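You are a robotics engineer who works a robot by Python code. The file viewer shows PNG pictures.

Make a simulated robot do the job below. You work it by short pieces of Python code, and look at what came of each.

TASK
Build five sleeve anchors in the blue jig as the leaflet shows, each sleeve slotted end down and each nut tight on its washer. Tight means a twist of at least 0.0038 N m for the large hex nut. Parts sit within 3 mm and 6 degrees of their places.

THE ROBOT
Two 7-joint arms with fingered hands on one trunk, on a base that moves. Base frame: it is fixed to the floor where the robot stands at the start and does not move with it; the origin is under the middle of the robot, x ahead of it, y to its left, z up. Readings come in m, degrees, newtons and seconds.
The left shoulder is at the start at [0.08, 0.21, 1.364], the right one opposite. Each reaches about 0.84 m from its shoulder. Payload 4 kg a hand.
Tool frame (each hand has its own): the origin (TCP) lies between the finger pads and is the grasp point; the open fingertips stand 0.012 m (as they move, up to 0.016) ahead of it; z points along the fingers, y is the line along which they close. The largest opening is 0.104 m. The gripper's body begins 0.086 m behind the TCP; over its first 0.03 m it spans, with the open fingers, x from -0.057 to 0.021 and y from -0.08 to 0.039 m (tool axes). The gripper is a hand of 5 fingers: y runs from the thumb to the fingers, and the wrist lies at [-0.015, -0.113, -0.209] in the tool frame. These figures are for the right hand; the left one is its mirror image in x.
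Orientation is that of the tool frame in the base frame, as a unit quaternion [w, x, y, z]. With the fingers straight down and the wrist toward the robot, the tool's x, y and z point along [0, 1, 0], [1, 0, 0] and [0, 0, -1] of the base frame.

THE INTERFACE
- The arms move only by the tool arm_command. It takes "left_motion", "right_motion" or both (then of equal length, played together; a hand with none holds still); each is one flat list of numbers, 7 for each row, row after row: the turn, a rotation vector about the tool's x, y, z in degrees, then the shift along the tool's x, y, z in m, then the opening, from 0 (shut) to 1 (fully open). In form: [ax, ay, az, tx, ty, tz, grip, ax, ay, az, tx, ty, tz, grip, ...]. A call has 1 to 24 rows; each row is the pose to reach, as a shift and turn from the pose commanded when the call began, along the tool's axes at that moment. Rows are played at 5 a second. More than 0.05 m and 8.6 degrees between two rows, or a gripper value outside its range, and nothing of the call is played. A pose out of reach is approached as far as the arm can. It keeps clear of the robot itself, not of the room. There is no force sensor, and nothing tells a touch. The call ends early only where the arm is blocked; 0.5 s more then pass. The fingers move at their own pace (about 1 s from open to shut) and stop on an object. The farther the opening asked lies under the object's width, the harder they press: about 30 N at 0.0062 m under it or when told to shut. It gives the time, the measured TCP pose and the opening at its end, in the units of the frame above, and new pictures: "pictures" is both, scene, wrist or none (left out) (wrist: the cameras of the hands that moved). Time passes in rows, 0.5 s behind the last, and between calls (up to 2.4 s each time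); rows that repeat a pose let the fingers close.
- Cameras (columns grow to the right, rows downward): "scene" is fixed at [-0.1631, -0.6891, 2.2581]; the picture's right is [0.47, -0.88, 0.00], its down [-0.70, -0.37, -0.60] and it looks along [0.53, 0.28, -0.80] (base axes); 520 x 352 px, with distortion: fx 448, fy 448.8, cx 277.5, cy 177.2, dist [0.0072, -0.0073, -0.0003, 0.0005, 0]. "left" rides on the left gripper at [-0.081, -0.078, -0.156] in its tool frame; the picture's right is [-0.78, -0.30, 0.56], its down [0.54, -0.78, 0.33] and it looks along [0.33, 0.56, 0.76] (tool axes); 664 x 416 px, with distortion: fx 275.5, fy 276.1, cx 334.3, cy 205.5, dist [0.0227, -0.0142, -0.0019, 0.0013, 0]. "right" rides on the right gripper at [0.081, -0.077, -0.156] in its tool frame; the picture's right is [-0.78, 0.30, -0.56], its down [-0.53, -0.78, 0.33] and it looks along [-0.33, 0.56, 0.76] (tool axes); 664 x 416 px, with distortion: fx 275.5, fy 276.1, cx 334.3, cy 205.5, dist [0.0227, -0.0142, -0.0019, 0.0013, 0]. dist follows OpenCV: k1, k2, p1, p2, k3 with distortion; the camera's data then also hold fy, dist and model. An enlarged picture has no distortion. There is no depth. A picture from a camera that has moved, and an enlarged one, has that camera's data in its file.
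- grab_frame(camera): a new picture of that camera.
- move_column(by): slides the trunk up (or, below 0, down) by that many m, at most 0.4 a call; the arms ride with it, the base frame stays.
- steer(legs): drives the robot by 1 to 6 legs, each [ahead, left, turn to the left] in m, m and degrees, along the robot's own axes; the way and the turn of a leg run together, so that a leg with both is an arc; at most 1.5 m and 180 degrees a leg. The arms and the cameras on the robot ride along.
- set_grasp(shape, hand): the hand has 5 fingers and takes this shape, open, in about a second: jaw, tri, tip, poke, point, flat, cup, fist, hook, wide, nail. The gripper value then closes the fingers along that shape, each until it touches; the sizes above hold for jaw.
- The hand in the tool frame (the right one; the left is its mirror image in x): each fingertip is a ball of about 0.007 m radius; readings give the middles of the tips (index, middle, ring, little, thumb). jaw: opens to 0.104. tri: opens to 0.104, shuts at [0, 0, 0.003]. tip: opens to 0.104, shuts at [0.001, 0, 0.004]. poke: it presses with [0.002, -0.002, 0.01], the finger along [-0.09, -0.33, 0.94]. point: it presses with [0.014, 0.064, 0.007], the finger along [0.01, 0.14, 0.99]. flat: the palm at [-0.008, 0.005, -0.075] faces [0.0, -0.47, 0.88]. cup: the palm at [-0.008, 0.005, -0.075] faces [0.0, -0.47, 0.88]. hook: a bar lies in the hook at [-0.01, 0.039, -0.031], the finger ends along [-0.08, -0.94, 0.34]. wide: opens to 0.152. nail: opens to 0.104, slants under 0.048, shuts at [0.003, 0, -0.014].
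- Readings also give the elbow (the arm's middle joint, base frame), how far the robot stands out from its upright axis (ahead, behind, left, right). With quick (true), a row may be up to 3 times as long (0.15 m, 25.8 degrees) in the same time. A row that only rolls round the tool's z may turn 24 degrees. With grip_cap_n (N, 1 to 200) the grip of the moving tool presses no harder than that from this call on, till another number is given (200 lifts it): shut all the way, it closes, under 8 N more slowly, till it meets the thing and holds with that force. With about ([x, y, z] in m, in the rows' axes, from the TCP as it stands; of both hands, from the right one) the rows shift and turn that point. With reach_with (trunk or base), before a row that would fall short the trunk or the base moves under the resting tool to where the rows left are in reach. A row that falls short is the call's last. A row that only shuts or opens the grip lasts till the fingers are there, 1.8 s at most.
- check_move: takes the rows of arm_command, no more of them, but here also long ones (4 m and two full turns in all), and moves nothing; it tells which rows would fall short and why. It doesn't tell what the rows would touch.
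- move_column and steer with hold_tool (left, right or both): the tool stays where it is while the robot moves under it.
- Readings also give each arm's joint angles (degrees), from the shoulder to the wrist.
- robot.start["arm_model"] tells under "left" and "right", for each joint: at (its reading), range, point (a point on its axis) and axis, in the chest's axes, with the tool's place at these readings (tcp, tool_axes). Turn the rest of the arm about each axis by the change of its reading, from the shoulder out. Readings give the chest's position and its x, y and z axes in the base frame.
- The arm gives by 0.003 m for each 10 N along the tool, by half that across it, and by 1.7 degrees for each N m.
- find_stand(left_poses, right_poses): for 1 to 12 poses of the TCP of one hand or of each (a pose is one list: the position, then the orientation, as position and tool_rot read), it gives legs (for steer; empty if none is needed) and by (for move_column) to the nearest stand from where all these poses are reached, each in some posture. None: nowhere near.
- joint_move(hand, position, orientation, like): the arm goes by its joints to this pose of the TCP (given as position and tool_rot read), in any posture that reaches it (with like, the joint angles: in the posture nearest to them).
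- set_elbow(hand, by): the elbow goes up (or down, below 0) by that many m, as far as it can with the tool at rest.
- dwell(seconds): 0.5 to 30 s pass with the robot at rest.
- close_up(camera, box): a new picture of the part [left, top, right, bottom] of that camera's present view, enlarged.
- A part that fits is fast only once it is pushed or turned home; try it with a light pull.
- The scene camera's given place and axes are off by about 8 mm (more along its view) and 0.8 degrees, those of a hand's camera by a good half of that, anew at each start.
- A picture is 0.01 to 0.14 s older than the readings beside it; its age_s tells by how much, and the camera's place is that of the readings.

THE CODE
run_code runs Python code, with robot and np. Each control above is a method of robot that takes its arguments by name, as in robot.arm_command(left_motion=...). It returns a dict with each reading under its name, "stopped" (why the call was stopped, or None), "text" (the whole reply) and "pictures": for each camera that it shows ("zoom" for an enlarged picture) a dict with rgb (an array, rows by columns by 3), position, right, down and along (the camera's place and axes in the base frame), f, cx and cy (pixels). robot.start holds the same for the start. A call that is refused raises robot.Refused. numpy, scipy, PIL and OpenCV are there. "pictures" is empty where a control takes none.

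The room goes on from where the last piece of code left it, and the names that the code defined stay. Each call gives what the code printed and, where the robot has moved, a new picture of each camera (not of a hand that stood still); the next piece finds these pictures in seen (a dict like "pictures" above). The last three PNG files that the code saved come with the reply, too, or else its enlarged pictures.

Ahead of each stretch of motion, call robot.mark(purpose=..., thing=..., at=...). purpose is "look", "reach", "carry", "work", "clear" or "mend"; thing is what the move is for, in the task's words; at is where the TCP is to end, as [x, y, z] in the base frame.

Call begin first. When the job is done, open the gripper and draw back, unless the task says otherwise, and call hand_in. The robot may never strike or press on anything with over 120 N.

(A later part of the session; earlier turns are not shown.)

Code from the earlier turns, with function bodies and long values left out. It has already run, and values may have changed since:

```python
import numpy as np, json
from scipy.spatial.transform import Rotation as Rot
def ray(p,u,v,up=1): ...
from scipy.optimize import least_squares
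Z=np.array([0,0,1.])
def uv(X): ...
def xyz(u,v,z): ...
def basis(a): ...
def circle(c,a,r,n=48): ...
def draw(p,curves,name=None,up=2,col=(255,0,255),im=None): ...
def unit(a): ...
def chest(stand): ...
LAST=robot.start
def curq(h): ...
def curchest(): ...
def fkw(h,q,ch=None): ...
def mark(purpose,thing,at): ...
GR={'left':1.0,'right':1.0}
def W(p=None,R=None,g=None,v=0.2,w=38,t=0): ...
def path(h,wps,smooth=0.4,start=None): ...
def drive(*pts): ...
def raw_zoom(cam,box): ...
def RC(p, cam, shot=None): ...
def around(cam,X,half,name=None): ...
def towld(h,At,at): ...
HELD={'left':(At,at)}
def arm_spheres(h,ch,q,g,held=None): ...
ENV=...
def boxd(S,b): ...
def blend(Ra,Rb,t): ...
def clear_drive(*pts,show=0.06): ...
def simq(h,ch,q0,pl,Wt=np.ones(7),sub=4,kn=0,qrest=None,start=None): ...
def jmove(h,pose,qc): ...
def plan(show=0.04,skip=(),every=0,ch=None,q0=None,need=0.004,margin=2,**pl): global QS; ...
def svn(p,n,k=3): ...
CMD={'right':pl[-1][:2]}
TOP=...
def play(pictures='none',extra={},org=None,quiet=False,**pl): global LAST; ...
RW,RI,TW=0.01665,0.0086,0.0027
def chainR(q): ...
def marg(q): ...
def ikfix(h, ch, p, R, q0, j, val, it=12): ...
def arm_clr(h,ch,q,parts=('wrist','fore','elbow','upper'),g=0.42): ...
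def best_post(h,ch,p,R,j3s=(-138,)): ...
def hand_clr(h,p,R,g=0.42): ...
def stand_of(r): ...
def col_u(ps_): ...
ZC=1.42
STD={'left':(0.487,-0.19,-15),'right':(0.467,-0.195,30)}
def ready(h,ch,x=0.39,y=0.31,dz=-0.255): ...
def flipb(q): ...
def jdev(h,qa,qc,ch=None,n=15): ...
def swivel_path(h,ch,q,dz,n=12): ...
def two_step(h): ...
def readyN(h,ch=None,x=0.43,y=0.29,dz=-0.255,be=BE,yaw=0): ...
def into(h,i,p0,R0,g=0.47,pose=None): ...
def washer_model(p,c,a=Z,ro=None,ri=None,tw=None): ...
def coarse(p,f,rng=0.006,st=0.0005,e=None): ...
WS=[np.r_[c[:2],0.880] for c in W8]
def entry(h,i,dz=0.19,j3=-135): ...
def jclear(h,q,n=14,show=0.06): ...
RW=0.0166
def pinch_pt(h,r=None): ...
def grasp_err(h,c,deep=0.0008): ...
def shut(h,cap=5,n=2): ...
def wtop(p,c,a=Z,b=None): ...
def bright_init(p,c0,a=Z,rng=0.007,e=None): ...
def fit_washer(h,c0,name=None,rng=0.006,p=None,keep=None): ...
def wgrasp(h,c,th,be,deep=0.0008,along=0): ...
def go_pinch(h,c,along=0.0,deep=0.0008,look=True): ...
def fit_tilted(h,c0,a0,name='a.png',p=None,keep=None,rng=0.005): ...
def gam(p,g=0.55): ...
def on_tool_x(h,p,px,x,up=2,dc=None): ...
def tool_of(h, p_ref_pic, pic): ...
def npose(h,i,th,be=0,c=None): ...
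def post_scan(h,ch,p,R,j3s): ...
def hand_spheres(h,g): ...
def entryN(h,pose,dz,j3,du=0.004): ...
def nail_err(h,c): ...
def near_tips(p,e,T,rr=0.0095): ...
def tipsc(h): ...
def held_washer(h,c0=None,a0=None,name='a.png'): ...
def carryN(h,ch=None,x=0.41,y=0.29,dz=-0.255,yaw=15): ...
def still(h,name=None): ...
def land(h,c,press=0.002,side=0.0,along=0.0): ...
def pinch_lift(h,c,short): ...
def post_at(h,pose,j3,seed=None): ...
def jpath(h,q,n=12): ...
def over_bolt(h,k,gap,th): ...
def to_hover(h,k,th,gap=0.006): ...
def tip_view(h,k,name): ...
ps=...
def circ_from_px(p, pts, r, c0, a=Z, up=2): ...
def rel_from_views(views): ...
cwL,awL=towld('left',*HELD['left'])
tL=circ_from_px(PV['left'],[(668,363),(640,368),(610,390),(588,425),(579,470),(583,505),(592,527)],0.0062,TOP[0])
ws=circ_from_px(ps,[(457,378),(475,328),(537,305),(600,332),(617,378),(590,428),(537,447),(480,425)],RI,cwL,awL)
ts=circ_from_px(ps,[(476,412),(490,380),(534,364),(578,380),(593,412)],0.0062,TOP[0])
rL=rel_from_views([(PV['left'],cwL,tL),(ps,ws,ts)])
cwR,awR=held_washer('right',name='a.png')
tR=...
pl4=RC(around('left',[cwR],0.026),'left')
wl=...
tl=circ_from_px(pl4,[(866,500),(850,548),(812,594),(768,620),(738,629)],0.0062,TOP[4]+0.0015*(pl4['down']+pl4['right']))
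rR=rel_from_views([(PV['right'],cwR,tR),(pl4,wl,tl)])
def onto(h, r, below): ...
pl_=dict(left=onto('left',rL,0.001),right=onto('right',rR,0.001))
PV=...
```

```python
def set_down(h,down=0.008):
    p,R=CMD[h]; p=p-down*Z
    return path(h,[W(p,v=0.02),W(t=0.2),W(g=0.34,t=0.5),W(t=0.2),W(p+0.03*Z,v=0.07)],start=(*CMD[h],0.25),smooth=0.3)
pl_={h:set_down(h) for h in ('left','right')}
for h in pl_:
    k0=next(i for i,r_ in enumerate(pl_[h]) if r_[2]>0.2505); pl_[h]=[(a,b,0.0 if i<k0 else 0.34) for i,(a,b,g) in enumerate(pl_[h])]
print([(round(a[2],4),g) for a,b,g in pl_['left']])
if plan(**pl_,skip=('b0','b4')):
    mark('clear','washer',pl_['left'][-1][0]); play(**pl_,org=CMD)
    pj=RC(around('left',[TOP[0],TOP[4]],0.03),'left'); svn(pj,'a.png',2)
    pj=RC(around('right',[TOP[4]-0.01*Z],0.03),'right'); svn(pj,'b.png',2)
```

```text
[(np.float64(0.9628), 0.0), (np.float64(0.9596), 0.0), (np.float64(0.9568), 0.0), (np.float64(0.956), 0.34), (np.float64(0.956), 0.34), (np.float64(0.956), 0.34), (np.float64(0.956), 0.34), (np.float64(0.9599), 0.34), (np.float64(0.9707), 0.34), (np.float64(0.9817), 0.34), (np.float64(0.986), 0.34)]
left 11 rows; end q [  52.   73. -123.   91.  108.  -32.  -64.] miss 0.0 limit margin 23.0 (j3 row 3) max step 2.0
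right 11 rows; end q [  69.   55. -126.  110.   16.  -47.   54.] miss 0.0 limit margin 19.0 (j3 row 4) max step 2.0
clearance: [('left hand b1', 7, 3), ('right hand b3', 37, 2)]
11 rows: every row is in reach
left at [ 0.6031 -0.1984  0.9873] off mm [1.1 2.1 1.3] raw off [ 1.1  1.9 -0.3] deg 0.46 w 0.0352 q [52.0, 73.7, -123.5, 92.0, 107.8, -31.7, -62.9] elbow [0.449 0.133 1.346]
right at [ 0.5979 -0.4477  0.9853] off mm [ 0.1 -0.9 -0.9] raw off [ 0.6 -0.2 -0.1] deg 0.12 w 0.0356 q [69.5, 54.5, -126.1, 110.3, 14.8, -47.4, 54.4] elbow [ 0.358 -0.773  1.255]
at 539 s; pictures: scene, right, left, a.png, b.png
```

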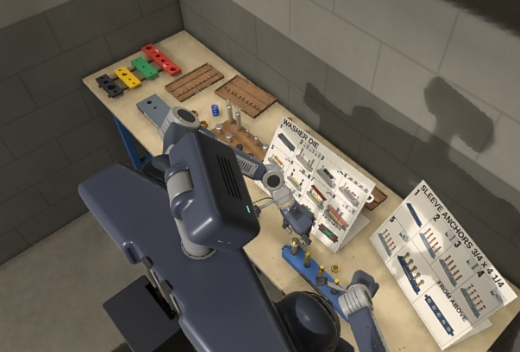

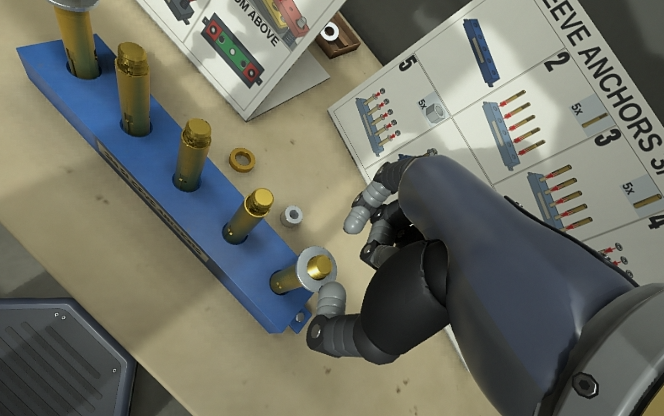

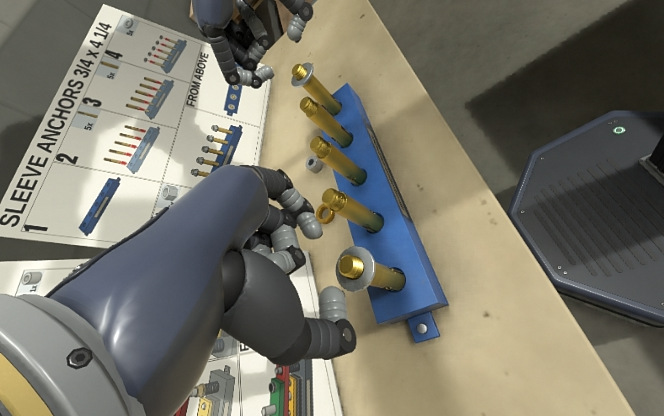

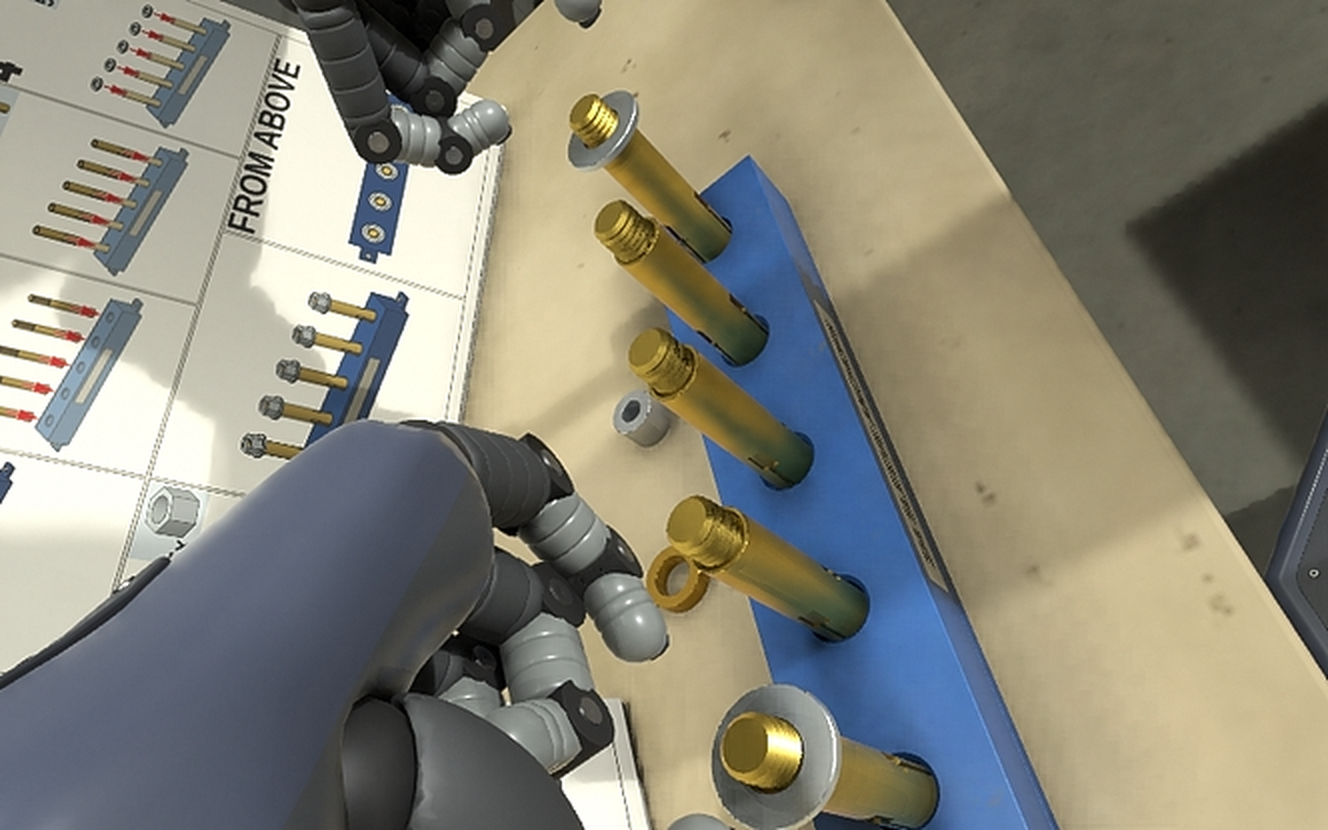

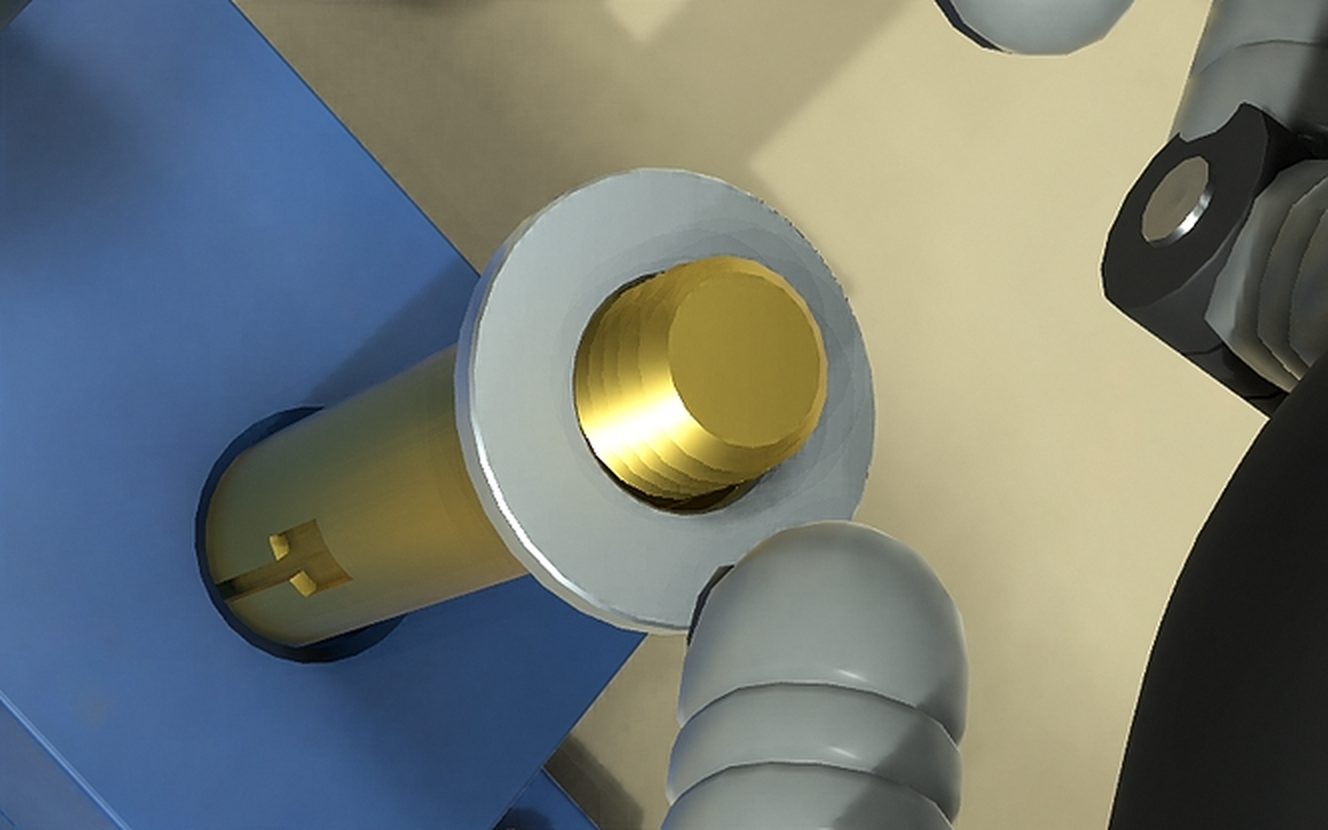

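```python
WS[2]=xyz(0.980,-0.1205,0.881); WS[3]=xyz(0.986,-0.1615,0.881)
def clr_all(h,ch,q):
    D=arm_spheres(h,ch,q,0.4); return sorted([(round(boxd(D[a],ENV[b]).min()*1000),a,b) for a in D for b in ('card1','card2','wall')])[:3]
for st in ((0.467,-0.195,30),(0.45,-0.195,40),(0.487,-0.19,18)):
    ch=chest((*st,ZC)); pose=npose('right',3,88)
    for j3 in (-105,-118,-130):
        s=post_scan('right',ch,*pose,(j3,))
        if s: print(st,s[0][1],clr_all('right',ch,np.radians(s[0][1])))
for i in (2,3):
  for st in ((0.487,-0.19,-15),(0.487,-0.25,-15),(0.5,-0.2,-5)):
    ch=chest((*st,ZC)); pose=npose('left',i,-87)
    for j3 in (-118,-130):
        s=post_scan('left',ch,*pose,(j3,))
        if s: print(i,st,s[0][1],clr_all('left',ch,np.radians(s[0][1])))
```

```text
(0.467, -0.195, 30) [62, 47, -105, 61, 96, -39, -71] [(16, 'fore', 'card2'), (20, 'wrist', 'wall'), (27, 'hand', 'wall')]
(0.467, -0.195, 30) [58, 56, -118, 61, 115, -31, -75] [(14, 'fore', 'card2'), (18, 'wrist', 'wall'), (26, 'hand', 'wall')]
(0.467, -0.195, 30) [52, 63, -130, 61, 140, -24, -87] [(20, 'fore', 'card2'), (23, 'wrist', 'wall'), (29, 'hand', 'wall')]
(0.45, -0.195, 40) [80, 46, -105, 63, 94, -43, -75] [(14, 'fore', 'card2'), (18, 'wrist', 'wall'), (24, 'hand', 'wall')]
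(0.45, -0.195, 40) [75, 55, -118, 63, 112, -33, -78] [(16, 'fore', 'card2'), (19, 'wrist', 'wall'), (24, 'hand', 'wall')]
(0.45, -0.195, 40) [69, 63, -130, 63, 137, -26, -89] [(18, 'fore', 'card2'), (20, 'wrist', 'wall'), (23, 'hand', 'wall')]
(0.487, -0.19, 18) [42, 50, -105, 56, 102, -37, -71] [(11, 'fore', 'card2'), (16, 'wrist', 'wall'), (24, 'hand', 'wall')]
(0.487, -0.19, 18) [38, 57, -118, 56, 122, -29, -77] [(15, 'fore', 'card2'), (21, 'wrist', 'wall'), (28, 'hand', 'wall')]
(0.487, -0.19, 18) [33, 64, -130, 56, 147, -24, -89] [(19, 'fore', 'card2'), (20, 'wrist', 'wall'), (24, 'hand', 'wall')]
2 (0.487, -0.19, -15) [51, 56, -118, 59, 120, -36, -86] [(16, 'fore', 'card1'), (34, 'wrist', 'wall'), (36, 'hand', 'wall')]
2 (0.487, -0.19, -15) [46, 63, -130, 59, 143, -30, -96] [(31, 'wrist', 'wall'), (35, 'fore', 'card1'), (35, 'hand', 'wall')]
2 (0.487, -0.25, -15) [59, 57, -118, 57, 122, -42, -94] [(13, 'fore', 'card1'), (28, 'wrist', 'wall'), (30, 'hand', 'wall')]
2 (0.487, -0.25, -15) [54, 63, -130, 57, 143, -36, -103] [(28, 'fore', 'card1'), (28, 'wrist', 'wall'), (33, 'hand', 'wall')]
2 (0.5, -0.2, -5) [35, 58, -118, 53, 127, -37, -89] [(20, 'fore', 'card1'), (30, 'wrist', 'wall'), (32, 'hand', 'wall')]
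2 (0.5, -0.2, -5) [30, 64, -130, 53, 149, -32, -99] [(27, 'wrist', 'wall'), (32, 'hand', 'wall'), (37, 'fore', 'card1')]
3 (0.487, -0.19, -15) [43, 57, -118, 56, 122, -33, -82] [(23, 'wrist', 'wall'), (24, 'hand', 'wall'), (29, 'fore', 'card1')]
3 (0.487, -0.19, -15) [38, 64, -130, 56, 146, -27, -93] [(18, 'hand', 'wall'), (19, 'wrist', 'wall'), (29, 'fore', 'wall')]
3 (0.487, -0.25, -15) [52, 57, -118, 57, 122, -38, -90] [(21, 'fore', 'card1'), (25, 'wrist', 'wall'), (26, 'hand', 'wall')]
3 (0.487, -0.25, -15) [47, 63, -130, 57, 144, -33, -99] [(25, 'wrist', 'wall'), (32, 'hand', 'wall'), (35, 'fore', 'wall')]
3 (0.5, -0.2, -5) [27, 58, -118, 50, 130, -34, -87] [(26, 'fore', 'card1'), (26, 'wrist', 'wall'), (28, 'hand', 'wall')]
3 (0.5, -0.2, -5) [23, 64, -130, 50, 153, -30, -96] [(21, 'wrist', 'wall'), (23, 'hand', 'wall'), (31, 'fore', 'wall')]
at 539 s; pictures: none, as the robot has not moved
```

```python
CP={'left':dict(x=0.43,y=0.21,yaw=70),'right':dict(x=0.42,y=0.22,yaw=55)}
def to_carry(h,g=0.38):
    p,R=CMD[h]; pc_,Rc_=carryN(h,**CP[h])
    return path(h,[W(p+0.06*Z,blend(R,Rc_,0.15),v=0.14),W(pc_,Rc_,g,v=0.18)],start=(p,R,GR[h]))
pl_={h:to_carry(h) for h in ('left','right')}
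ok=plan(**pl_,skip=('b0','b4'))
def hover_q(h,ch,pose,j3,seed):
    s=post_scan(h,ch,*pose,(j3,)); q,e=ikfix(h,ch,*pose,np.radians(s[0][1]),2,np.radians(j3)); return q
def jclr(h,ch,qa,qb,g=0.38):
    out={}
    for t in np.linspace(0,1,21):
        for c,a,b in clr_all(h,ch,qa+(qb-qa)*t): out[a,b]=min(out.get((a,b),999),c)
    return sorted([(c,*k) for k,c in out.items()])[:4]
for h,i,th,j3 in (('left',2,-87,-132),('right',3,88,-122)):
    ch=chest((*STD[h],ZC)); p,R=npose(h,i,th); pose=(p+0.014*Z,R); qb=hover_q(h,ch,pose,j3,None); qa=QS[h][-1]
    print(h,np.degrees(qb).round(0),jclr(h,ch,qa,qb),np.round(jdev(h,qa,qb,ch)[:3],3))
```

```text
left 9 rows; end q [  67.   96. -105.  101.  123.  -47.  -53.] miss 0.0 limit margin 24.0 (j3 row 0) max step 4.0
right 9 rows; end q [  73.   98. -106.  109.  112.  -39.  -33.] miss 0.0 limit margin 22.0 (j3 row 0) max step 31.0
clearance: [('left hand b1', 32, 0)]
9 rows: every row is in reach
NOT OK
left [  45.   67. -132.   62.  146.  -29.  -95.] [(12, 'wrist', 'wall'), (14, 'hand', 'wall'), (22, 'fore', 'wall')] [0.033 0.    0.291]
right [  57.   60. -122.   64.  120.  -28.  -75.] [(1, 'wrist', 'wall'), (5, 'hand', 'wall'), (15, 'fore', 'wall'), (18, 'fore', 'card2')] [0.045 0.    0.302]
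at 539 s; pictures: scene
```

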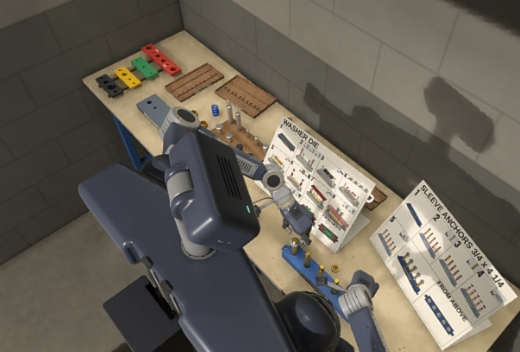

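```python
s=robot.grab_frame(camera='scene')['pictures']['scene']; svn(s,'a.png',2)
z=raw_zoom('scene',[300,90,470,230]); svn(z,'b.png',1)
print(LAST['text'][:2500])
```

```text
time_s: 538.6
left_position: [0.5015, -0.3893, 0.9857]
left_tool_rot: [0.005, 0.992, -0.126, 0.01]
left_grip_width: 0.0352
left_shape: nail
left_fingertips: [[-0.0021, 0.025, -0.0125], [0.0087, -0.0035, -0.047], [0.0244, -0.007, -0.0547], [0.0359, -0.0078, -0.0621], [-0.0014, -0.026, -0.015]]
left_joint angles: [52.0, 73.7, -123.5, 92.0, 107.8, -31.7, -62.9]
left_elbow: [0.4675, -0.0256, 1.3455]
right_position: [0.4138, -0.6218, 0.9861]
right_tool_rot: [-0.022, 0.705, 0.709, 0.02]
right_grip_width: 0.0356
right_shape: nail
right_fingertips: [[0.0022, 0.0247, -0.0141], [-0.0082, -0.0044, -0.0479], [-0.0249, -0.0071, -0.056], [-0.0356, -0.0089, -0.0615], [0.0024, -0.0265, -0.0146]]
right_joint angles: [69.5, 54.5, -126.1, 110.3, 14.8, -47.4, 54.4]
right_elbow: [0.0784, -0.8482, 1.2546]
left joints allow a turn about the tool's z of: [150.0, -10.0]
right joints allow a turn about the tool's z of: [90.0, -50.0]
trunk travel left (down, up): [-0.795, 0.045]
robot x, y, heading: [0.0844, -0.3726, -19.3]
stands out: [0.46, 0.27, 0.52, 0.522]
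chest position: [0.0891, -0.3726, 1.4189]
chest axes: [[0.943, -0.3328, -0.0021], [0.3328, 0.943, 0.0], [0.002, -0.0007, 1.0]]
at 539 s; pictures: a.png, b.png
```

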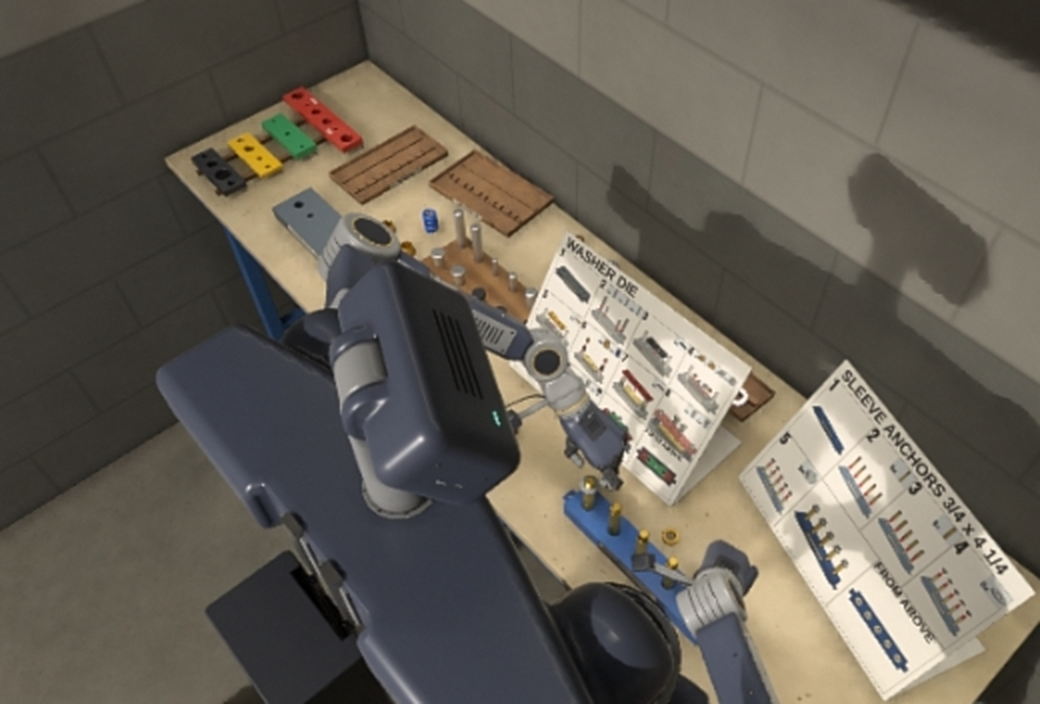

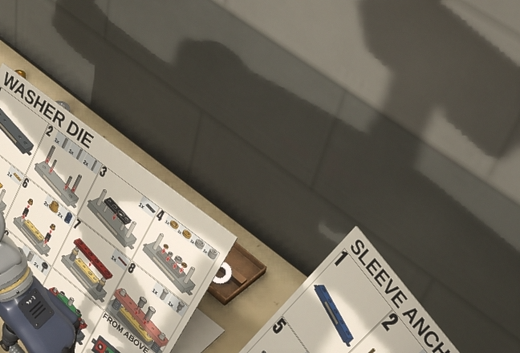

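```python
for yaw in (15,25,35):
    CP['right']=dict(x=0.42,y=0.25,yaw=yaw)
    print(yaw); pl={h:to_carry(h) for h in ('left','right')}
    ok=plan(**pl); print(ok, {h:np.degrees(QS[h][:,5]).round(0) for h in QS})
```

```text
15
left 9 rows; end q [  67.   96. -105.  101.  123.  -47.  -53.] miss 0.0 limit margin 24.0 (j3 row 0) max step 4.0
right 9 rows; end q [  80.   87. -100.  122.   62.  -51.   36.] miss 0.0 limit margin 22.0 (j3 row 0) max step 9.0
clearance: [('right hand b4', 24, 0), ('left hand b0', 25, 0), ('left hand b1', 32, 0)]
9 rows: every row is in reach
True {'left': array([-32., -32., -33., -35., -38., -41., -44., -46., -47.]), 'right': array([-48., -51., -55., -56., -55., -53., -52., -51., -51.])}
25
left 9 rows; end q [  67.   96. -105.  101.  123.  -47.  -53.] miss 0.0 limit margin 24.0 (j3 row 0) max step 4.0
right 9 rows; end q [  80.   95. -104.  119.   75.  -40.   20.] miss 0.0 limit margin 22.0 (j3 row 0) max step 12.0
clearance: [('right hand b4', 24, 0), ('left hand b0', 25, 0), ('left hand b1', 32, 0)]
9 rows: every row is in reach
True {'left': array([-32., -32., -33., -35., -38., -41., -44., -46., -47.]), 'right': array([-48., -51., -53., -52., -49., -45., -42., -40., -40.])}
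35
left 9 rows; end q [  67.   96. -105.  101.  123.  -47.  -53.] miss 0.0 limit margin 24.0 (j3 row 0) max step 4.0
right 9 rows; end q [  79.  100. -107.  115.   93.  -33.   -1.] miss 0.0 limit margin 22.0 (j3 row 0) max step 17.0
clearance: [('right hand b4', 24, 0), ('left hand b0', 25, 0), ('left hand b1', 32, 0)]
9 rows: every row is in reach
True {'left': array([-32., -32., -33., -35., -38., -41., -44., -46., -47.]), 'right': array([-48., -50., -51., -49., -43., -37., -32., -32., -33.])}
at 539 s; pictures: scene
```

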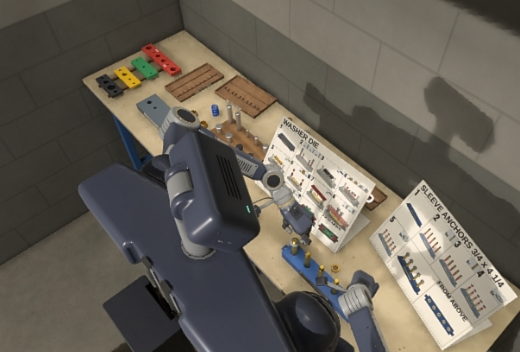

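```python
CP['right']=dict(x=0.41,y=0.27,yaw=25)
CP['left']=dict(x=0.41,y=0.22,yaw=70)
pl={h:to_carry(h) for h in ('left','right')}; print(plan(**pl)); QC={h:QS[h][-1] for h in QS}
for h,i,th,j3 in (('left',2,-87,-130),('right',3,88,-120)):
    ch=chest((*STD[h],ZC))
    for h2 in QC: print(h,'stand:',h2,uv(fkw(h2,QC[h2],ch)[0]).round(3),clr_all(h2,ch,QC[h2]))
    p,R=npose(h,i,th); p=p+0.016*Z
    print(post_scan(h,ch,p,R,(-110,-120,-130,-140)))
    qh=hover_q(h,ch,(p,R),j3,None)
    print('direct',jclr(h,ch,QC[h],qh),np.round(jdev(h,QC[h],qh,ch)[:3],3))
    for um,zm in ((0.975,1.03),(0.96,1.03),(0.96,1.06),(0.95,1.08)):
        pm=xyz(um,uv(p)[1],zm)
        for j3m in (-110,-120):
            qm,e=ikfix(h,ch,pm,R,qh,2,np.radians(j3m),30)
            print(um,zm,j3m,np.degrees(qm).round(0),round(e,4),jclr(h,ch,QC[h],qm)[:2],jclr(h,ch,qm,qh)[:3])
```

```text
left 9 rows; end q [  72.   97. -105.  105.  124.  -47.  -54.] miss 0.0 limit margin 24.0 (j3 row 0) max step 4.0
right 10 rows; end q [  84.   98. -106.  119.   80.  -35.   14.] miss 0.0 limit margin 22.0 (j3 row 0) max step 12.0
clearance: [('right hand b4', 24, 0), ('left hand b0', 25, 0), ('left hand b1', 32, 0)]
10 rows: every row is in reach
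True
left stand: left [ 0.94  -0.084  1.166] [(67, 'wrist', 'wall'), (71, 'hand', 'wall'), (82, 'fore', 'wall')]
left stand: right [ 0.814 -0.557  1.166] [(93, 'hand', 'card2'), (202, 'hand', 'wall'), (263, 'hand', 'card1')]
[(14, [55, 53, -110, 62, 106, -42, -79]), (30, [51, 60, -120, 62, 121, -35, -84]), (30, [47, 66, -130, 62, 141, -30, -93]), (26, [41, 71, -140, 62, 165, -26, -107])]
direct [(16, 'hand', 'wall'), (17, 'wrist', 'wall'), (23, 'hand', 'card1'), (27, 'fore', 'wall')] [0.037 0.    0.295]
0.975 1.03 -110 [  61.   72. -110.   86.  106.  -45.  -59.] 0.0 [(29, 'wrist', 'wall'), (36, 'hand', 'wall')] [(9, 'hand', 'card1'), (26, 'wrist', 'wall'), (32, 'hand', 'wall')]
0.975 1.03 -120 [  56.   82. -120.   86.  122.  -36.  -65.] 0.0 [(30, 'wrist', 'wall'), (37, 'hand', 'wall')] [(15, 'hand', 'card1'), (24, 'wrist', 'wall'), (28, 'hand', 'wall')]
0.96 1.03 -110 [  63.   71. -110.   90.  102.  -45.  -56.] 0.0 [(39, 'hand', 'card1'), (42, 'wrist', 'wall')] [(0, 'hand', 'card1'), (30, 'wrist', 'wall'), (32, 'hand', 'wall')]
0.96 1.03 -120 [  58.   81. -120.   90.  118.  -35.  -62.] 0.0 [(39, 'hand', 'card1'), (44, 'wrist', 'wall')] [(6, 'hand', 'card1'), (30, 'wrist', 'wall'), (32, 'hand', 'wall')]
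0.96 1.06 -110 [  63.   77. -110.   93.  107.  -45.  -54.] 0.0 [(43, 'wrist', 'wall'), (51, 'hand', 'wall')] [(7, 'hand', 'card1'), (29, 'wrist', 'wall'), (32, 'hand', 'wall')]
0.96 1.06 -120 [  58.   87. -120.   93.  123.  -35.  -62.] 0.0 [(44, 'wrist', 'wall'), (52, 'hand', 'wall')] [(14, 'hand', 'card1'), (26, 'wrist', 'wall'), (28, 'hand', 'wall')]
0.95 1.08 -110 [  64.   81. -110.   97.  108.  -44.  -52.] 0.0 [(52, 'wrist', 'wall'), (61, 'hand', 'wall')] [(7, 'hand', 'card1'), (29, 'wrist', 'wall'), (32, 'hand', 'wall')]
0.95 1.08 -120 [  59.   91. -120.   97.  125.  -34.  -60.] 0.0 [(54, 'wrist', 'wall'), (62, 'hand', 'wall')] [(14, 'hand', 'card1'), (25, 'wrist', 'wall'), (27, 'hand', 'wall')]
right stand: left [0.713 0.201 1.166] [(123, 'hand', 'card1'), (300, 'hand', 'wall'), (308, 'wrist', 'card1')]
right stand: right [ 0.958 -0.224  1.166] [(52, 'hand', 'wall'), (83, 'hand', 'card1'), (102, 'wrist', 'wall')]
[(17, [62, 52, -110, 64, 100, -37, -68]), (18, [58, 59, -120, 64, 116, -29, -73]), (22, [53, 65, -130, 64, 137, -23, -83]), (19, [47, 71, -140, 64, 167, -20, -102])]
direct [(-3, 'hand', 'wall'), (7, 'wrist', 'wall'), (18, 'fore', 'card2'), (22, 'fore', 'wall')] [0.041 0.    0.301]
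0.975 1.03 -110 [  68.   71. -110.   90.   97.  -41.  -45.] 0.0 [(24, 'wrist', 'wall'), (26, 'hand', 'wall')] [(14, 'hand', 'card1'), (14, 'wrist', 'wall'), (18, 'fore', 'card2')]
0.975 1.03 -120 [  63.   81. -120.   90.  112.  -30.  -50.] 0.0002 [(25, 'wrist', 'wall'), (34, 'hand', 'wall')] [(11, 'wrist', 'wall'), (18, 'fore', 'card2'), (19, 'hand', 'card1')]
0.96 1.03 -110 [  70.   69. -110.   93.   93.  -42.  -42.] 0.0 [(35, 'hand', 'wall'), (38, 'wrist', 'wall')] [(5, 'hand', 'card1'), (18, 'fore', 'card2'), (19, 'wrist', 'wall')]
0.96 1.03 -120 [  65.   80. -120.   93.  107.  -30.  -46.] 0.0 [(39, 'wrist', 'wall'), (40, 'hand', 'card1')] [(11, 'hand', 'card1'), (16, 'wrist', 'wall'), (18, 'fore', 'card2')]
0.96 1.06 -110 [  69.   76. -110.   96.   97.  -41.  -40.] 0.0 [(38, 'wrist', 'wall'), (40, 'hand', 'wall')] [(13, 'hand', 'card1'), (15, 'wrist', 'wall'), (18, 'fore', 'card2')]
0.96 1.06 -120 [  64.   87. -120.   96.  112.  -29.  -45.] 0.0 [(39, 'wrist', 'wall'), (48, 'hand', 'wall')] [(12, 'wrist', 'wall'), (18, 'fore', 'card2'), (19, 'hand', 'card1')]
0.95 1.08 -110 [  70.   80. -110.  100.   98.  -40.  -37.] 0.0001 [(47, 'hand', 'wall'), (47, 'wrist', 'wall')] [(14, 'wrist', 'wall'), (15, 'hand', 'card1'), (18, 'fore', 'card2')]
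0.95 1.08 -120 [  65.   91. -120.  100.  113.  -28.  -43.] 0.0001 [(48, 'wrist', 'wall'), (52, 'hand', 'wall')] [(11, 'wrist', 'wall'), (17, 'hand', 'wall'), (18, 'fore', 'card2')]
at 539 s; pictures: scene
```

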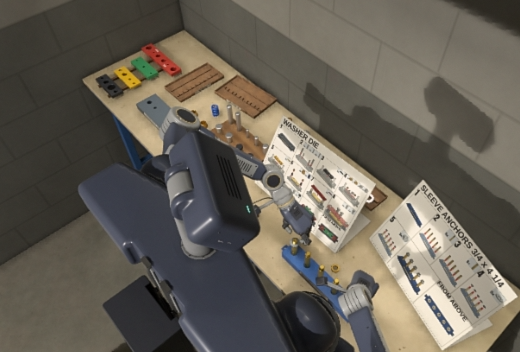

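```python
res=[]
h='right'; ch=chest((*STD[h],ZC)); p,R=npose(h,3,88); p=p+0.016*Z
qh=hover_q(h,ch,(p,R),-122,None)
for x in (0.35,0.37,0.39,0.41):
  for y in (0.19,0.22,0.25,0.28):
    for yaw in (15,25,35):
        CP[h]=dict(x=x,y=y,yaw=yaw); pl=to_carry(h); Q=simq(h,curchest(),curq(h),pl)
        stp=np.degrees(np.abs(np.diff(np.vstack([curq(h),Q]),axis=0)).max())
        c=jclr(h,ch,Q[-1],qh); res.append((c[0][0],x,y,yaw,round(stp),np.degrees(Q[-1]).round(0).tolist(),c[:3]))
for r in sorted(res,key=lambda t:-t[0])[:10]: print(r)
res=[]
h='left'; ch=chest((*STD[h],ZC)); p,R=npose(h,2,-87); p=p+0.016*Z
qh=hover_q(h,ch,(p,R),-128,None)
for x in (0.38,0.39,0.40,0.41):
  for y in (0.19,0.22,0.25):
    for yaw in (55,70):
        CP[h]=dict(x=x,y=y,yaw=yaw); pl=to_carry(h); Q=simq(h,curchest(),curq(h),pl)
        stp=np.degrees(np.abs(np.diff(np.vstack([curq(h),Q]),axis=0)).max())
        c=jclr(h,ch,Q[-1],qh); res.append((c[0][0],x,y,yaw,round(stp),np.degrees(Q[-1]).round(0).tolist(),c[:3]))
for r in sorted(res,key=lambda t:-t[0])[:6]: print(r)
```

```text
(15, 0.39, 0.19, 35, 13, [75.0, 95.0, -105.0, 125.0, 71.0, -40.0, 23.0], [(15, 'hand', 'card1'), (16, 'wrist', 'wall'), (19, 'fore', 'card2')])
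(15, 0.41, 0.22, 25, 10, [78.0, 91.0, -102.0, 123.0, 67.0, -45.0, 29.0], [(15, 'wrist', 'wall'), (16, 'hand', 'card1'), (19, 'fore', 'card2')])
(14, 0.41, 0.19, 35, 13, [72.0, 94.0, -104.0, 121.0, 73.0, -40.0, 21.0], [(14, 'wrist', 'wall'), (17, 'hand', 'card1'), (19, 'fore', 'card2')])
(14, 0.41, 0.25, 15, 9, [82.0, 88.0, -101.0, 124.0, 61.0, -50.0, 36.0], [(14, 'hand', 'card1'), (17, 'wrist', 'wall'), (19, 'fore', 'card2')])
(13, 0.35, 0.22, 35, 12, [85.0, 104.0, -111.0, 131.0, 77.0, -29.0, 16.0], [(13, 'hand', 'wall'), (14, 'wrist', 'wall'), (19, 'fore', 'card2')])
(13, 0.35, 0.25, 25, 11, [92.0, 101.0, -109.0, 132.0, 70.0, -33.0, 24.0], [(13, 'hand', 'wall'), (15, 'wrist', 'wall'), (19, 'fore', 'card2')])
(13, 0.35, 0.28, 15, 9, [97.0, 98.0, -108.0, 132.0, 65.0, -38.0, 31.0], [(13, 'hand', 'wall'), (16, 'wrist', 'wall'), (19, 'fore', 'card2')])
(13, 0.37, 0.22, 35, 13, [82.0, 102.0, -109.0, 127.0, 79.0, -31.0, 14.0], [(13, 'hand', 'wall'), (13, 'wrist', 'wall'), (19, 'fore', 'card2')])
(13, 0.37, 0.25, 25, 11, [88.0, 99.0, -108.0, 128.0, 72.0, -36.0, 23.0], [(13, 'hand', 'wall'), (14, 'wrist', 'wall'), (19, 'fore', 'card2')])
(13, 0.37, 0.28, 15, 9, [94.0, 95.0, -106.0, 129.0, 66.0, -41.0, 30.0], [(13, 'hand', 'wall'), (15, 'wrist', 'wall'), (19, 'fore', 'card2')])
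(20, 0.38, 0.22, 70, 5, [77.0, 98.0, -106.0, 111.0, 123.0, -45.0, -54.0], [(20, 'hand', 'card1'), (20, 'hand', 'wall'), (22, 'wrist', 'wall')])
(20, 0.39, 0.19, 70, 5, [70.0, 99.0, -107.0, 111.0, 121.0, -42.0, -47.0], [(20, 'hand', 'card1'), (20, 'hand', 'wall'), (21, 'wrist', 'wall')])
(18, 0.38, 0.19, 70, 5, [72.0, 100.0, -107.0, 113.0, 120.0, -41.0, -47.0], [(18, 'hand', 'card1'), (21, 'hand', 'wall'), (23, 'wrist', 'wall')])
(18, 0.38, 0.25, 70, 5, [80.0, 97.0, -105.0, 108.0, 125.0, -50.0, -60.0], [(18, 'hand', 'wall'), (21, 'wrist', 'wall'), (22, 'hand', 'card1')])
(18, 0.39, 0.22, 70, 5, [75.0, 98.0, -106.0, 109.0, 123.0, -46.0, -54.0], [(18, 'hand', 'wall'), (21, 'hand', 'card1'), (21, 'wrist', 'wall')])
(18, 0.4, 0.19, 70, 4, [69.0, 99.0, -107.0, 109.0, 121.0, -42.0, -48.0], [(18, 'hand', 'wall'), (19, 'wrist', 'wall'), (22, 'hand', 'card1')])
at 539 s; pictures: none, as the robot has not moved
```

```python
CP['right']=dict(x=0.41,y=0.22,yaw=25); CP['left']=dict(x=0.385,y=0.22,yaw=70)
pl={h:to_carry(h) for h in ('left','right')}
if plan(**pl):
    mark('reach','washer',WS[2]); r=play(**pl,org=CMD)
    print(clear_drive(STD['left']))
```

```text
left 9 rows; end q [  76.   98. -106.  110.  123.  -46.  -54.] miss 0.0 limit margin 24.0 (j3 row 0) max step 5.0
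right 9 rows; end q [  78.   91. -102.  123.   67.  -45.   29.] miss 0.0 limit margin 22.0 (j3 row 0) max step 10.0
clearance: [('right hand b4', 24, 0), ('left hand b0', 25, 0), ('left hand b1', 32, 0)]
9 rows: every row is in reach
left at [ 0.5953 -0.0998  1.1663] off mm [2.  0.2 2.4] raw off [0.3 0.4 2.5] deg 0.42 w 0.0399 q [75.7, 98.2, -106.3, 109.9, 123.1, -45.7, -54.2] elbow [0.339 0.179 1.47 ]
right at [ 0.6174 -0.5406  1.1631] off mm [-2.1 -0.6 -0.8] raw off [-2.4 -0.5  0.5] deg 0.41 w 0.0402 q [78.3, 90.7, -103.0, 123.4, 65.8, -44.9, 29.8] elbow [ 0.329 -0.827  1.429]
drive clearance: [('left hand card1', 47), ('base leg 0', 51)]
0.04719988547958701
at 541 s; pictures: scene, right, left
```

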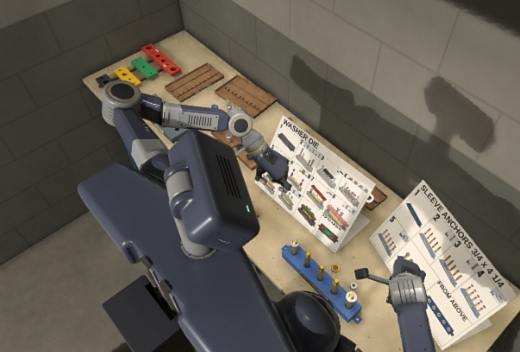

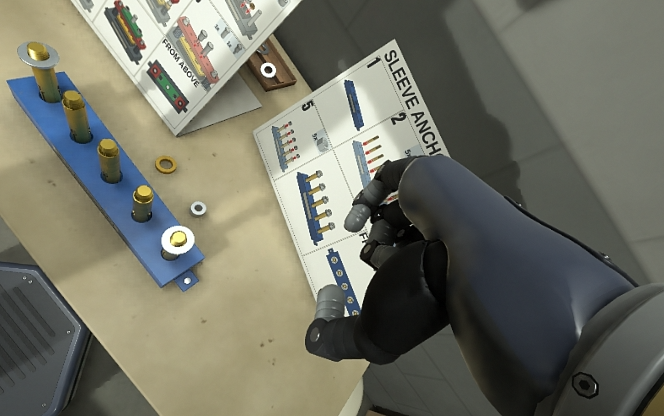

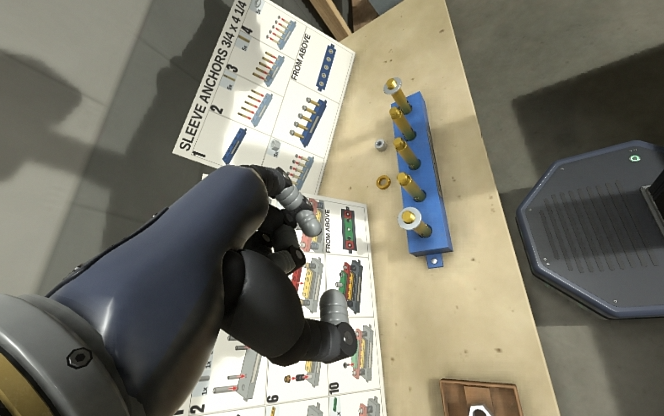

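```python
r=drive(STD['left'])
h='left'; ch=curchest(); p,R=npose(h,2,-87); HV=(p+0.016*Z,R)
qh=post_at(h,HV,-130,seed=np.radians([47,66,-130,62,141,-30,-93])); print(np.degrees(qh).round(0)); print(jclear(h,qh)); print(jpath(h,qh))
pl_=RC(robot.grab_frame(camera='left')['pictures']['left'],'left'); draw(pl_,[circle(WS[i],Z,RW) for i in (2,3)],'a.png')
```

```text
stand (array([ 0.4881, -0.1905,  1.4213]), np.float64(-15.073815149703856), [0.3907, -0.3417, -34.8])
[  47.   66. -130.   62.  141.  -29.  -93.]
dev [0.042 0.    0.304] min z 0.889
clearance: [('left hand card1', 20, 10), ('left hand wall', 21, 9), ('left wrist wall', 22, 9), ('left fore wall', 31, 10), ('left hand table', 35, 13), ('left fore card1', 46, 13)]
0.02001250349422516
[[ 0.916 -0.077  1.166  0.248]
 [ 0.932 -0.086  1.151  2.043]
 [ 0.946 -0.093  1.133  3.822]
 [ 0.959 -0.1    1.113  5.16 ]
 [ 0.969 -0.106  1.091  6.045]
 [ 0.978 -0.112  1.066  6.473]
 [ 0.984 -0.116  1.039  6.448]
 [ 0.988 -0.12   1.011  5.977]
 [ 0.989 -0.122  0.981  5.075]
 [ 0.988 -0.123  0.95   3.761]
 [ 0.985 -0.123  0.92   2.061]
 [ 0.98  -0.12   0.889  0.001]]
at 544 s; pictures: scene, right, left, a.png
```

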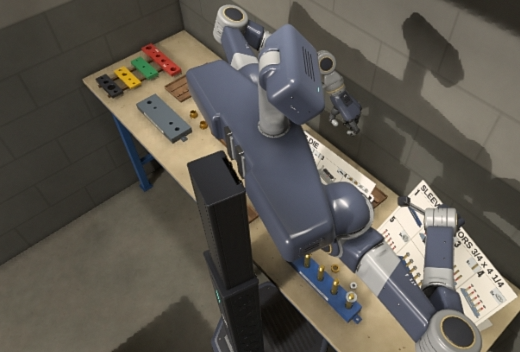

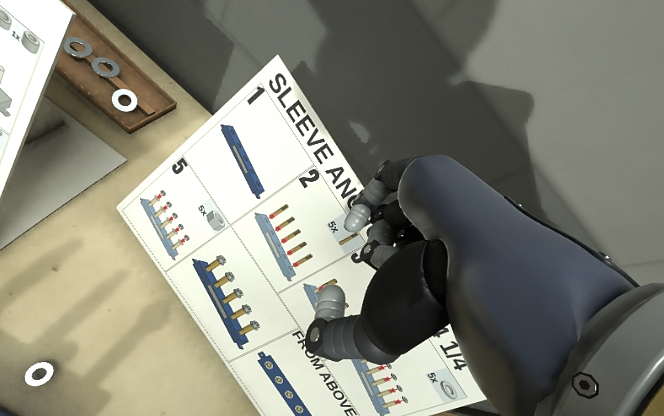

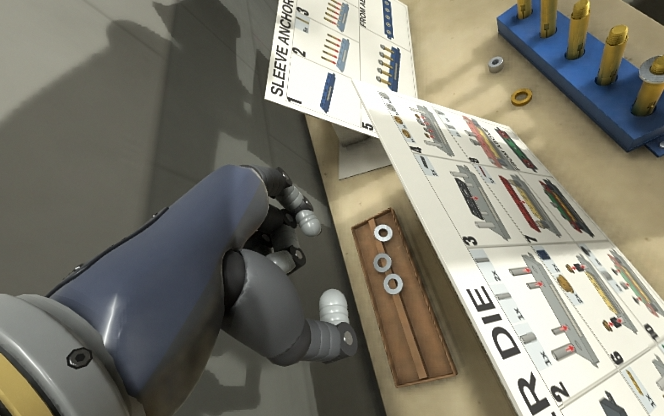

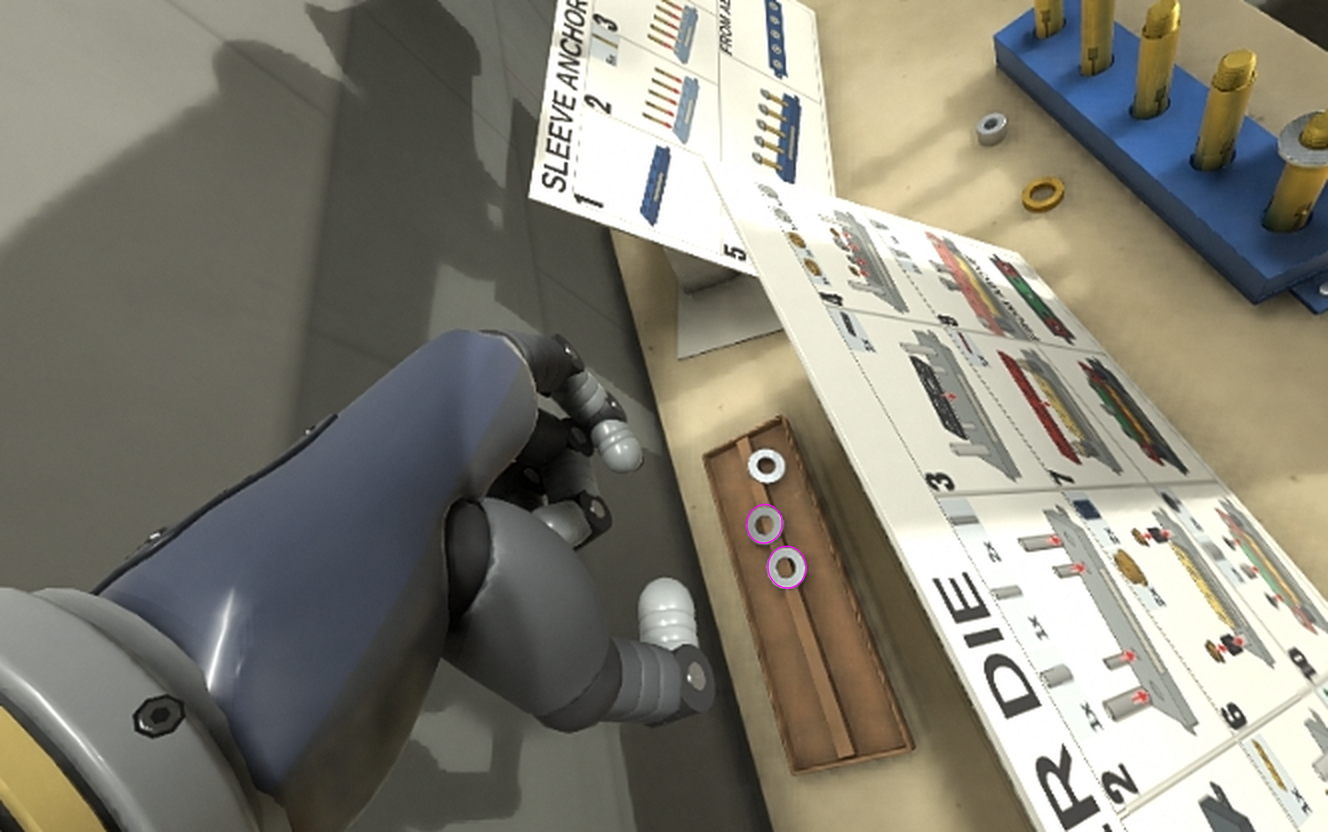

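```python
h='left'; mark('reach','washer',HV[0]); r=jmove(h,HV,qh); CMD[h]=HV
c,p_=fit_washer(h,WS[2],'a.png',keep=lambda p,e,n,k:~near_tips(p,e,tipsc(h))); nail_err(h,c); print(clr_all(h,curchest(),curq(h)))
c3,p_=fit_washer(h,WS[3],'b.png',keep=lambda p,e,n,k:~near_tips(p,e,tipsc(h)))
print(uv(tipsc(h)[[0,4]]).round(4), r['left_grip_width'])
```

```text
left [ 0.9789 -0.1212  0.8882] [49.4, 63.2, -125.8, 62.6, 131.8, -31.7, -88.6] 546.1
washer at [ 0.9803 -0.1208  0.8792] ['79/90'] edge -0.08 dist 0.2045
to go: side 3.1 along 2.6 up -20.0 mm
[(34, 'wrist', 'wall'), (35, 'hand', 'wall'), (39, 'fore', 'card1')]
washer at [ 0.9859 -0.1613  0.8787] ['45/90'] edge -0.06 dist 0.2247
Traceback (most recent call last):
  File "code266", line 4, in <module>
    print(uv(tipsc(h)[[0,4]]).round(4), r['left_grip_width'])
          ~~^^^^^^^^^^^^^^^^^
  File "code10", line 7, in uv
    def uv(X): X=np.array(X); return np.array([X@U,X@V,X[2]])
                                                       ~^^^
IndexError: index 2 is out of bounds for axis 0 with size 2
at 546 s; pictures: scene, left, a.png, b.png
```

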